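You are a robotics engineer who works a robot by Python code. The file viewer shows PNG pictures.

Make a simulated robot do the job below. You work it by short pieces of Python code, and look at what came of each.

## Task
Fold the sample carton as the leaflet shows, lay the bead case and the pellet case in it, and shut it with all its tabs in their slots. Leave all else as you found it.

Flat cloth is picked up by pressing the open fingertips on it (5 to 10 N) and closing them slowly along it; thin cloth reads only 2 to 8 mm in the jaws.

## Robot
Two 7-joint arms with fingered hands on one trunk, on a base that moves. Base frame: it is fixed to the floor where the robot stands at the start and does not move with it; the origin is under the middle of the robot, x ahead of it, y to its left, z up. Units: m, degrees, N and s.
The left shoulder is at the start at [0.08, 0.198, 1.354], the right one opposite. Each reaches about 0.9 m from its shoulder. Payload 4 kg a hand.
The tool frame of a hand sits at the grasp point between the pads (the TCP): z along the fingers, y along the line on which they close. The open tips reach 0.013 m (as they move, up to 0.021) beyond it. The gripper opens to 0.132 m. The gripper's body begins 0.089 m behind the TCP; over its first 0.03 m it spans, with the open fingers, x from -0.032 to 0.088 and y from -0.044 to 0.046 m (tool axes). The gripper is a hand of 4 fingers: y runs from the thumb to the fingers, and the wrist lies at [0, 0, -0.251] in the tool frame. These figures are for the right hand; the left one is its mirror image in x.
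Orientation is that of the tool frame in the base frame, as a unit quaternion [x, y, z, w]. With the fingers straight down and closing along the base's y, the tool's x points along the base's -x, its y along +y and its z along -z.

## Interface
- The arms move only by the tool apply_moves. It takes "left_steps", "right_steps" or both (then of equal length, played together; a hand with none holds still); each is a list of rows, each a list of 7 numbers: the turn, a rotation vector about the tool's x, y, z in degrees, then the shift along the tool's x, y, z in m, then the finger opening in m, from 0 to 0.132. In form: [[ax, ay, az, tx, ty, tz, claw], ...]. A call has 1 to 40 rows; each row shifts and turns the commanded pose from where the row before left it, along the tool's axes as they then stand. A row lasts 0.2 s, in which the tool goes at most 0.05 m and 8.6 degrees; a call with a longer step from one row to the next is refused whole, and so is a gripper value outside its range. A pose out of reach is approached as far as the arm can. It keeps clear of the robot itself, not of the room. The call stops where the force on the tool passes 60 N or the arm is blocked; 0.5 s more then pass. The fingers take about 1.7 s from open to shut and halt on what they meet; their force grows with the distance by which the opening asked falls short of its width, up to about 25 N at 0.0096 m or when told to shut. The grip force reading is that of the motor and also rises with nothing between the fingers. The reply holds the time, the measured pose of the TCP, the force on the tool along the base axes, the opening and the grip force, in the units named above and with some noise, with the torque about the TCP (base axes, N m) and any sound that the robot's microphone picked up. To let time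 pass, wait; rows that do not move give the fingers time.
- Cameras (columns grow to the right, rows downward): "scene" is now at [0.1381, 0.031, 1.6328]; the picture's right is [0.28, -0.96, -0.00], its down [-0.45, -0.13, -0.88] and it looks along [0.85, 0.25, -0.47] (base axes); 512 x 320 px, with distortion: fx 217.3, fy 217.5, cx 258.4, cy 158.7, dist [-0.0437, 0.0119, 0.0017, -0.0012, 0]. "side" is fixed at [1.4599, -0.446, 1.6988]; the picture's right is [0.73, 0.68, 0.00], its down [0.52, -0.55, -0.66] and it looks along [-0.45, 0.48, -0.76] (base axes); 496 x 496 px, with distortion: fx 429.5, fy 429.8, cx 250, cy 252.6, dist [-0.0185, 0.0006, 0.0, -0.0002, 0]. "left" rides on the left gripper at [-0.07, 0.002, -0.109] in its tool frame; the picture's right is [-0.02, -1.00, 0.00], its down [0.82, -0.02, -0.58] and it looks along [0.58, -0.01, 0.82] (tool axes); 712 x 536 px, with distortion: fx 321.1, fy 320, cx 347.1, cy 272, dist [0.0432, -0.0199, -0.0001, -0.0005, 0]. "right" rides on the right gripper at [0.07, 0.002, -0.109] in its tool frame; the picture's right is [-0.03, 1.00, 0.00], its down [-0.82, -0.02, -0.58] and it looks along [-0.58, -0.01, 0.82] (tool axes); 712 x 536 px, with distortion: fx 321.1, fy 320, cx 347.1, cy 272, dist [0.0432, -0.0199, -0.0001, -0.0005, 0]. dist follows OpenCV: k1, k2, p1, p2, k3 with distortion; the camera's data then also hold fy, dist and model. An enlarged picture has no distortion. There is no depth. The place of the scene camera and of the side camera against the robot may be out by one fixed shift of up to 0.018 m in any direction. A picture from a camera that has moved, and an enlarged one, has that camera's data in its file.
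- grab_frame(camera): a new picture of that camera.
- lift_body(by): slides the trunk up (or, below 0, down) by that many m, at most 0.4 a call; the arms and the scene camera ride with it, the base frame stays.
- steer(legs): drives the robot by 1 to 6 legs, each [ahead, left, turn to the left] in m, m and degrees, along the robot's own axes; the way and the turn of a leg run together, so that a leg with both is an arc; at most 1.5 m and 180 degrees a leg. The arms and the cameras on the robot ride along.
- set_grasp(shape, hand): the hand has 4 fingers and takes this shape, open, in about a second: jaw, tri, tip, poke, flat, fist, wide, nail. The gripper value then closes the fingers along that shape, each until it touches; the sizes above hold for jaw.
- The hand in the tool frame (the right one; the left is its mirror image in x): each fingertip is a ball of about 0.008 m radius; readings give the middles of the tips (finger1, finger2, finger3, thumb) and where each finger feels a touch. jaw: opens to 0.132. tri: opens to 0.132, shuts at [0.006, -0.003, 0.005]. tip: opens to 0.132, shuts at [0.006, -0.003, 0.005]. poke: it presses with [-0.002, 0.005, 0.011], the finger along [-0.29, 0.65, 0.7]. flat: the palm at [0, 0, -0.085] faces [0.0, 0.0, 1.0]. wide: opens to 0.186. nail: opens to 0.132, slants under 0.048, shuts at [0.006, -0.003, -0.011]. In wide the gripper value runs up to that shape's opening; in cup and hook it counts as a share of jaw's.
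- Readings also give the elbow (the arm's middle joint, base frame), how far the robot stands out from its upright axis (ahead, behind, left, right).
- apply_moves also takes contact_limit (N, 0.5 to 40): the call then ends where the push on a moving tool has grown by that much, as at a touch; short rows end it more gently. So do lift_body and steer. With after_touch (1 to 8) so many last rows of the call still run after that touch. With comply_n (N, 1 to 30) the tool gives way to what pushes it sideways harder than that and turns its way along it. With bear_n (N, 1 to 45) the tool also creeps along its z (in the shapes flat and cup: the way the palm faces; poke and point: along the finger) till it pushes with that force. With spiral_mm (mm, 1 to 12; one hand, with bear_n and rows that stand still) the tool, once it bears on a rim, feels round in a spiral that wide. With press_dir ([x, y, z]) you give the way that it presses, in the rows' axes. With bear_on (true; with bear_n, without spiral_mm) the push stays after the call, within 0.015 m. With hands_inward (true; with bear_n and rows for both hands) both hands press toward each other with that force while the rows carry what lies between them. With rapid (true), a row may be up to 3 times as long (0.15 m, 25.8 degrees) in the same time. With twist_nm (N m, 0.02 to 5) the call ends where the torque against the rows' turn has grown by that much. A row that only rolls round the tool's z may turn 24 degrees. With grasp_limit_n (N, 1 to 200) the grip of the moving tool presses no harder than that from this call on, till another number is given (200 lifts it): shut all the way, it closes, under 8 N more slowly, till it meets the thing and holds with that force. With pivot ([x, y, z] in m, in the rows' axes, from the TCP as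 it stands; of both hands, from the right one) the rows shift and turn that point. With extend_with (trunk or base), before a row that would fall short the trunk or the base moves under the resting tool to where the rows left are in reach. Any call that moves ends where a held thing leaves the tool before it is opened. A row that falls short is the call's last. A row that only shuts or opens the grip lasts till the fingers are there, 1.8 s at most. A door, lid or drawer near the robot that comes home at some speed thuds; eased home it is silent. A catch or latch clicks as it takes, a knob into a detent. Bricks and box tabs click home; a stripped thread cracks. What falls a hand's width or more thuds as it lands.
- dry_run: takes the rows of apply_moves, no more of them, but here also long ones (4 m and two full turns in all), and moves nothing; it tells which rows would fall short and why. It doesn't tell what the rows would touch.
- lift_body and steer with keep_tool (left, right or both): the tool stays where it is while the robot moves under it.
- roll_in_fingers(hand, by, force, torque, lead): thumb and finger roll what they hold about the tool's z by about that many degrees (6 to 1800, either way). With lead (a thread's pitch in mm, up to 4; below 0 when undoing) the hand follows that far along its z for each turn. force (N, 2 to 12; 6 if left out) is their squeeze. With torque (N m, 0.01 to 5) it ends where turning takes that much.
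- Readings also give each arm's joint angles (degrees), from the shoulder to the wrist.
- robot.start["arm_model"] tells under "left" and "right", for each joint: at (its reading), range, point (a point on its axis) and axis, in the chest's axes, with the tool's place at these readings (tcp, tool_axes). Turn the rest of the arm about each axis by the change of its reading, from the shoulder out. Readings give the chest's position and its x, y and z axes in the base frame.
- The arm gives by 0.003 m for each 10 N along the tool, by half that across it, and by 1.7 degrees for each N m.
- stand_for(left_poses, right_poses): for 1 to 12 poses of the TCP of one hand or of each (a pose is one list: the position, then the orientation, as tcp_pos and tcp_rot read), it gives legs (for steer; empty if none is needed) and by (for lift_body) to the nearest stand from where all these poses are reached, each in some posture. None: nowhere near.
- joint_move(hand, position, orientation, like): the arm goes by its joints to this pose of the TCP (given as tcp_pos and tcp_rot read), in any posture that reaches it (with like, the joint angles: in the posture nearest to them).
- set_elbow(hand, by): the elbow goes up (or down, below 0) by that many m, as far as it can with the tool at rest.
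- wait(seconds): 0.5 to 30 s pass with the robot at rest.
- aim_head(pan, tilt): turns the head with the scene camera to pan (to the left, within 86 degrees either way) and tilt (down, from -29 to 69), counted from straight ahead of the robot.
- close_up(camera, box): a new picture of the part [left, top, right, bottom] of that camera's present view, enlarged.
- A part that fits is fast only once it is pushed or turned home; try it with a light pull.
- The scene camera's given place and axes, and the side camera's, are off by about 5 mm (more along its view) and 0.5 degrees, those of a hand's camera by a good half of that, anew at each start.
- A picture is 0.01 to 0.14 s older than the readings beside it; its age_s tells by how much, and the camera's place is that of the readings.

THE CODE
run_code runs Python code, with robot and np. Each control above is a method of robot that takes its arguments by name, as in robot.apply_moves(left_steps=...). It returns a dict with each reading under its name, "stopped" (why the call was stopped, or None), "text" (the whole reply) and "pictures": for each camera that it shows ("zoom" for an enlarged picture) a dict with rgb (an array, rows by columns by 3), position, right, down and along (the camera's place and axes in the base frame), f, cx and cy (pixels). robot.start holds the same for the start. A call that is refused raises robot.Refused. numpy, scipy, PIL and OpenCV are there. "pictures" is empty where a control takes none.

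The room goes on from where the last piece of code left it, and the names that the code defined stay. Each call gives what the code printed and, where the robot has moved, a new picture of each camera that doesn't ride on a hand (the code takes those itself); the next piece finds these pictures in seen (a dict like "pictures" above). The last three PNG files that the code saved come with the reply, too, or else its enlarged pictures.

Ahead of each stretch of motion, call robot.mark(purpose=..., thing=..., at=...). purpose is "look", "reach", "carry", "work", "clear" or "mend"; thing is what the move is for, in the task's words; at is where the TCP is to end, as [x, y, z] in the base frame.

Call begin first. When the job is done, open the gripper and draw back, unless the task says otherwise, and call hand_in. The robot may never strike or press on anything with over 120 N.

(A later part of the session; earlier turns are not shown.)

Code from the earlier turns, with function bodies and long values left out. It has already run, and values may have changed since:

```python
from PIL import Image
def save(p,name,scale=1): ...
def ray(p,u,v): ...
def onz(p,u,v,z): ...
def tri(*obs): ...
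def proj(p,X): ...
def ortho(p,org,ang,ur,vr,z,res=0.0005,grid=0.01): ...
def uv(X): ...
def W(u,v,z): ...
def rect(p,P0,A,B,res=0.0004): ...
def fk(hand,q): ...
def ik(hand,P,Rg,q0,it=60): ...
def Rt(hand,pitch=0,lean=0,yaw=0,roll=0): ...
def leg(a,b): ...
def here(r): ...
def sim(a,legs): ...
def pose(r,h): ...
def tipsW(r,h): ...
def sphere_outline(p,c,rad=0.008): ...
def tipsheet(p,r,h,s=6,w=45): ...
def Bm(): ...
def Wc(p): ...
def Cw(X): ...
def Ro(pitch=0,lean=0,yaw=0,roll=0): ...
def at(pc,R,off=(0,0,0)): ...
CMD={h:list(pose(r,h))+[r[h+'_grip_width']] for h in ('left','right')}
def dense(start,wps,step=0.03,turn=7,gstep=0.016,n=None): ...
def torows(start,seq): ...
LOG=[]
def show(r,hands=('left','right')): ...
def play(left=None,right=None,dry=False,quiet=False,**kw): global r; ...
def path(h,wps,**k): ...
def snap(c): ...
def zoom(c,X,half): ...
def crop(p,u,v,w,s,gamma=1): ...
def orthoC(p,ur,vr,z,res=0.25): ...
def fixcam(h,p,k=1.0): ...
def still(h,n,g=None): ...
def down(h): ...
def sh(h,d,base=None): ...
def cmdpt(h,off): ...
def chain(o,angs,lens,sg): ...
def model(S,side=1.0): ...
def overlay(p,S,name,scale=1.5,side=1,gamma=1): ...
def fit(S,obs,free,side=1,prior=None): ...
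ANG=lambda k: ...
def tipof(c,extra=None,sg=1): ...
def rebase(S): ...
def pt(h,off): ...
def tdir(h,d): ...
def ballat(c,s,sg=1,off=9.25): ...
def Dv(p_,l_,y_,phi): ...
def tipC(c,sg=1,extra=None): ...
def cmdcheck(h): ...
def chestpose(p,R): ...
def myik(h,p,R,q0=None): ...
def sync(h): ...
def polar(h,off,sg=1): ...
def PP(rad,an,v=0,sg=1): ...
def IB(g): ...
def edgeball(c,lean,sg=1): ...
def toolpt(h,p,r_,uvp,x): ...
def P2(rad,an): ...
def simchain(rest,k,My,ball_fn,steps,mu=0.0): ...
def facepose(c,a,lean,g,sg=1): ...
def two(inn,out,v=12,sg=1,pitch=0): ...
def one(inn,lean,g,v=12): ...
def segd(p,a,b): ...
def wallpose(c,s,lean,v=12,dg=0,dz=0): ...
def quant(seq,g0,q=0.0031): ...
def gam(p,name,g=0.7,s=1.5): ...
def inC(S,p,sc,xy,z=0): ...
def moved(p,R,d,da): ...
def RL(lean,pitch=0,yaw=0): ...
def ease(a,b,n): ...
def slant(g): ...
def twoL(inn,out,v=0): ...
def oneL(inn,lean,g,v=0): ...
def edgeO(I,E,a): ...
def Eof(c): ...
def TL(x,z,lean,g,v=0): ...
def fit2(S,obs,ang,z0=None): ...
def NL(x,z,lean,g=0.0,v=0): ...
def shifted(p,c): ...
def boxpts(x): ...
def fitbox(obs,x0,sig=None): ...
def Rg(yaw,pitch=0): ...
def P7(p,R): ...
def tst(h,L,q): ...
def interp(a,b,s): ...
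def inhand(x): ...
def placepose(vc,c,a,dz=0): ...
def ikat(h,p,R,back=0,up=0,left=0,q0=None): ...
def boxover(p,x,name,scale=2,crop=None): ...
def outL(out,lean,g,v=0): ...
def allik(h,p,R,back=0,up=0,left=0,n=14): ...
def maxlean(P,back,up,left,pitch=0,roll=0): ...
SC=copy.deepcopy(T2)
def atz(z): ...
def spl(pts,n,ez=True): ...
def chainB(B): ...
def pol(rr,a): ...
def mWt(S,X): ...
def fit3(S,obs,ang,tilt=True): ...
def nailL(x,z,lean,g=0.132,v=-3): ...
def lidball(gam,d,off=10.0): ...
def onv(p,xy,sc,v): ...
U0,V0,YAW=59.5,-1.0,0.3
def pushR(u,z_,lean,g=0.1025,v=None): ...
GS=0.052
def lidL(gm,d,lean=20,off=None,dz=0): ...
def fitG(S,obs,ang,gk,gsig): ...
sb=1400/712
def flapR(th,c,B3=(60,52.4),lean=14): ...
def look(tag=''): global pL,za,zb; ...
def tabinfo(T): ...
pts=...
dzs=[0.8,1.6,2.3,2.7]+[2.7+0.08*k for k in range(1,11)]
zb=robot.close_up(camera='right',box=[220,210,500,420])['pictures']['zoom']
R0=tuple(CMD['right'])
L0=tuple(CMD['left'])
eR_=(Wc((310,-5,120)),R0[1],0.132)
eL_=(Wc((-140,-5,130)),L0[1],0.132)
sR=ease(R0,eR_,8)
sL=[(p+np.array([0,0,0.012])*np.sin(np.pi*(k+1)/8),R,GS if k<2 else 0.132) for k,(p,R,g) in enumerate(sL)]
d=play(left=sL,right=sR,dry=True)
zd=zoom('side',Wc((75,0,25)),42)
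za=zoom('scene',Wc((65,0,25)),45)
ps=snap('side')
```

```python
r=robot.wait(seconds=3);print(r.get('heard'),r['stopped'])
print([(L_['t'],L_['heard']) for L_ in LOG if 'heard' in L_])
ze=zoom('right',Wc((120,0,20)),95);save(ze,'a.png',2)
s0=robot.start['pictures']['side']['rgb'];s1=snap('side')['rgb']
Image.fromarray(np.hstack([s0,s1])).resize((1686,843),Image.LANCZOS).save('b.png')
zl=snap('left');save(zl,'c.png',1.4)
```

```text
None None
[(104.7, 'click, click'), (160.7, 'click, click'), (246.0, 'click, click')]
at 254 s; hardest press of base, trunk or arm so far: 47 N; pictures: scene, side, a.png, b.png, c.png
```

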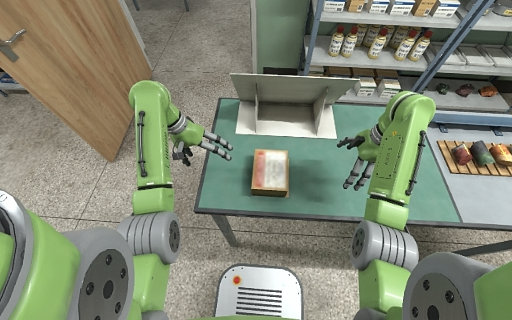

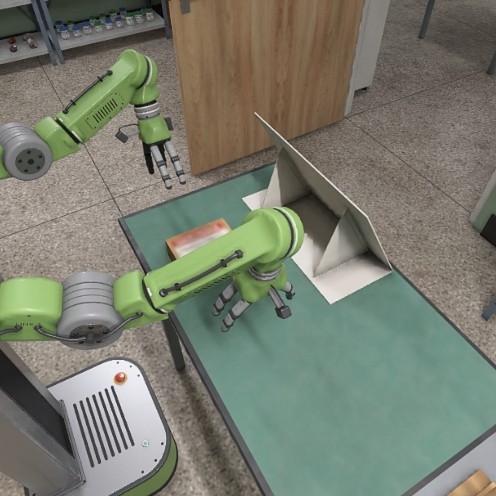

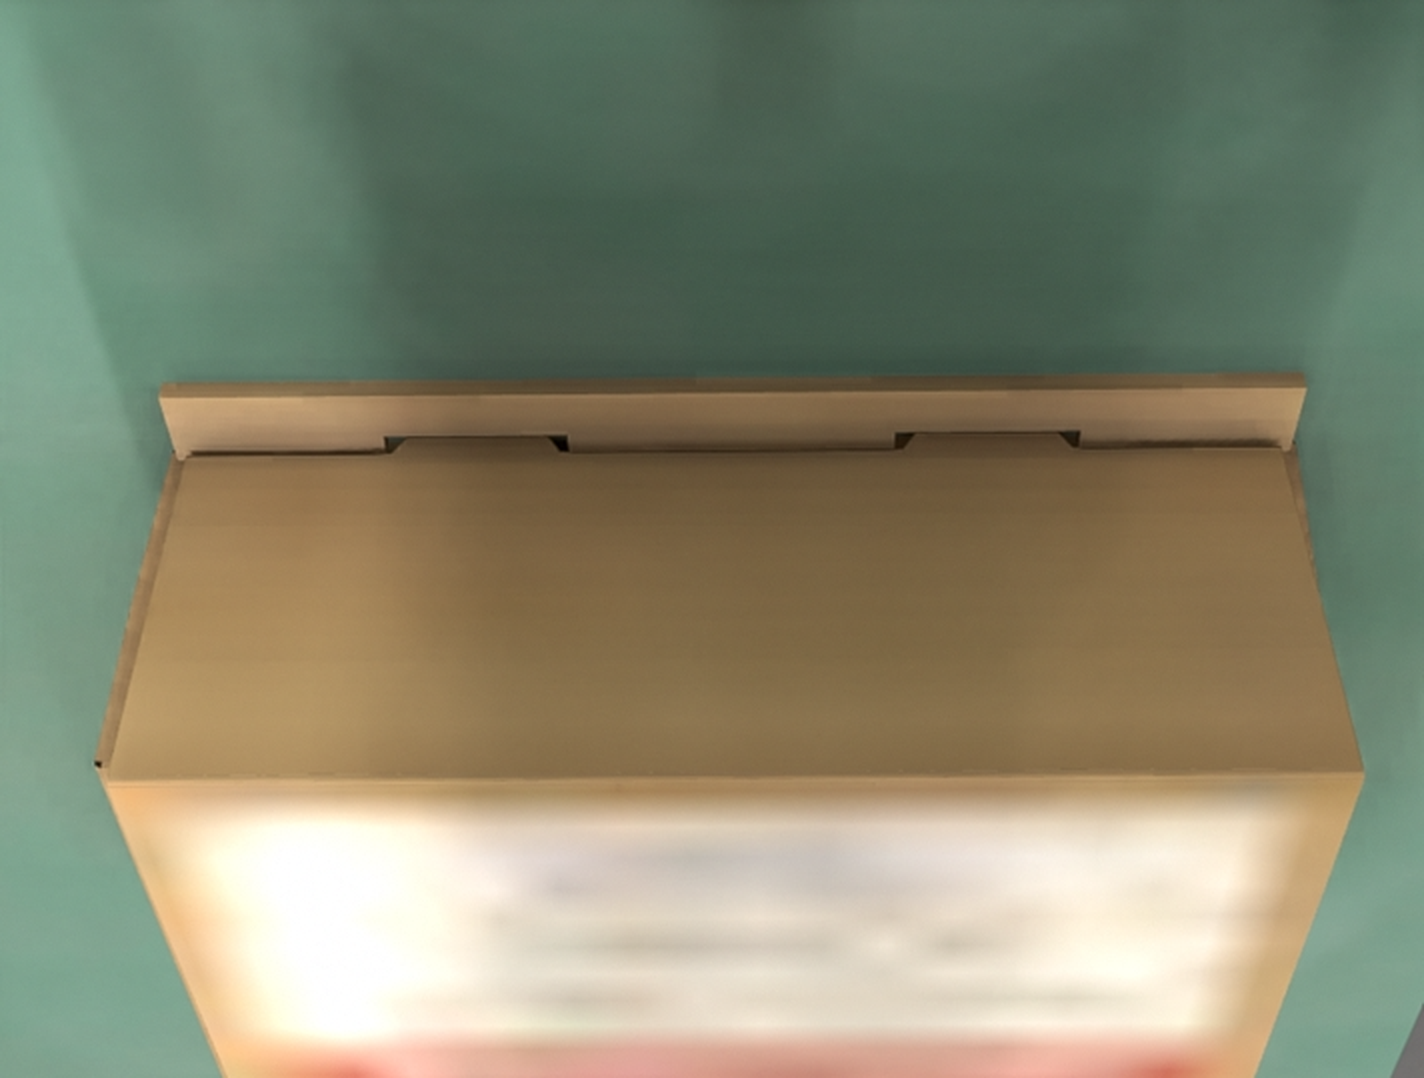

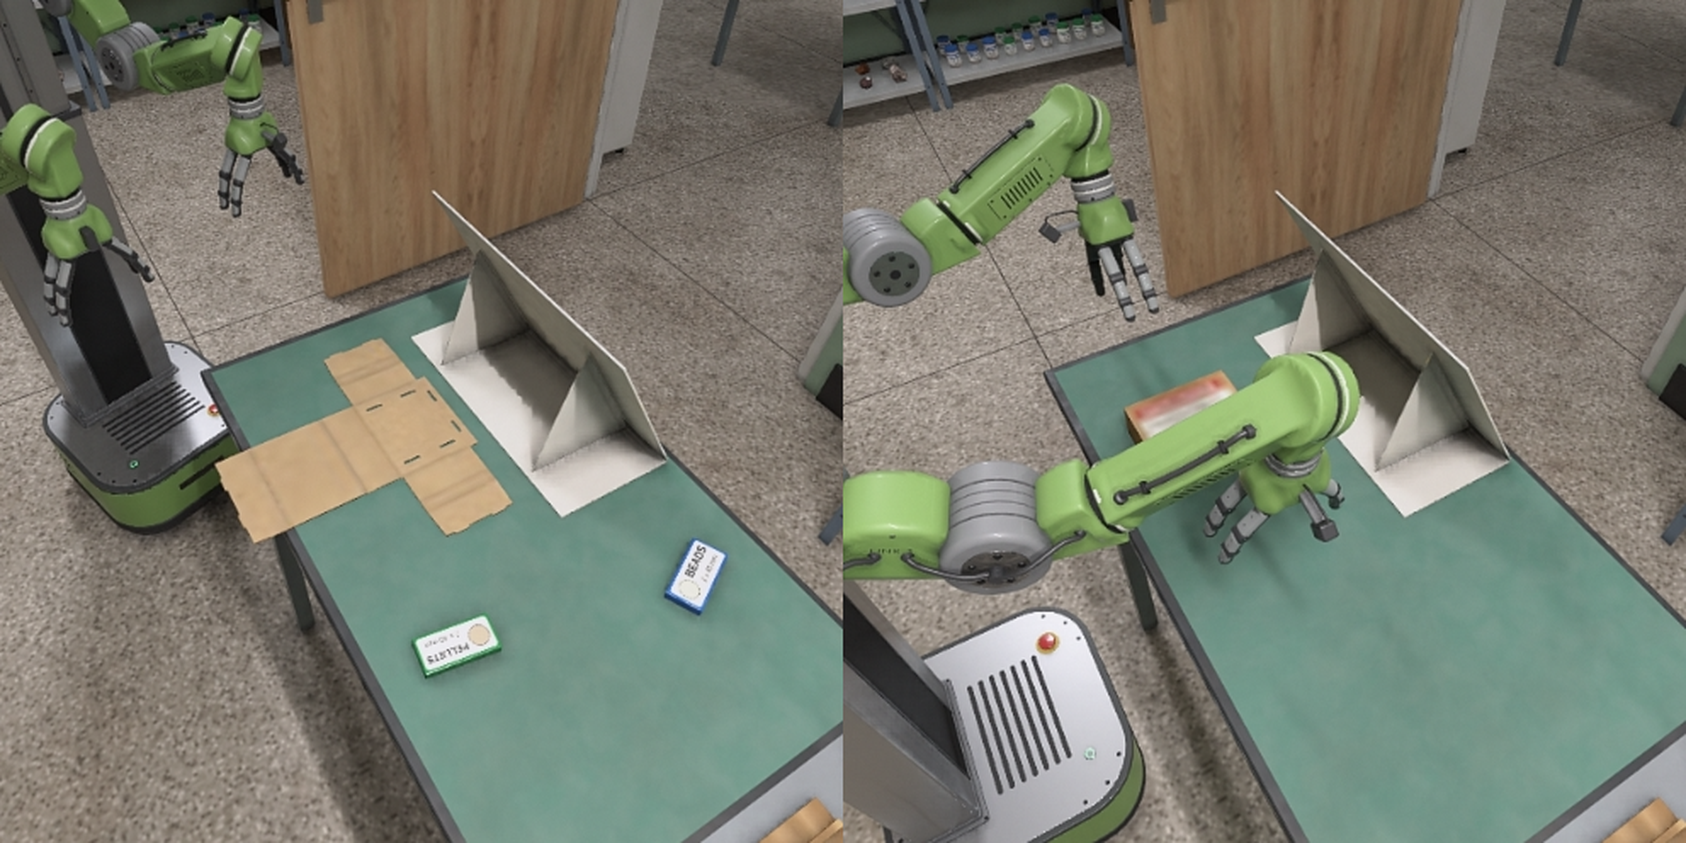

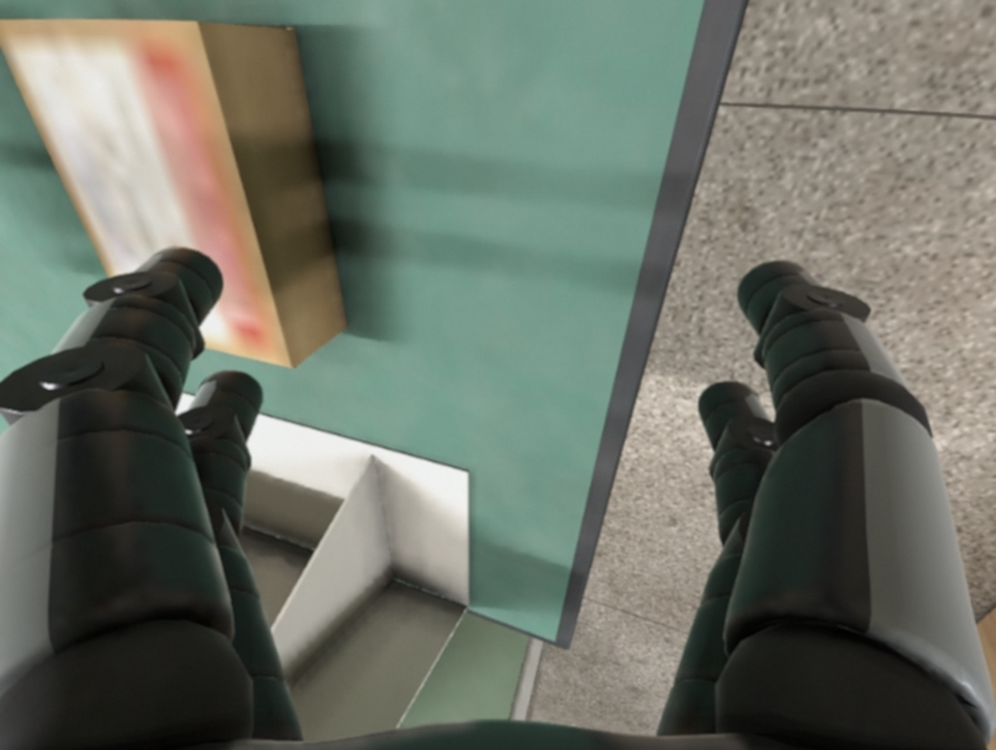

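Request:
hand_in()

```text
Handed in.
```

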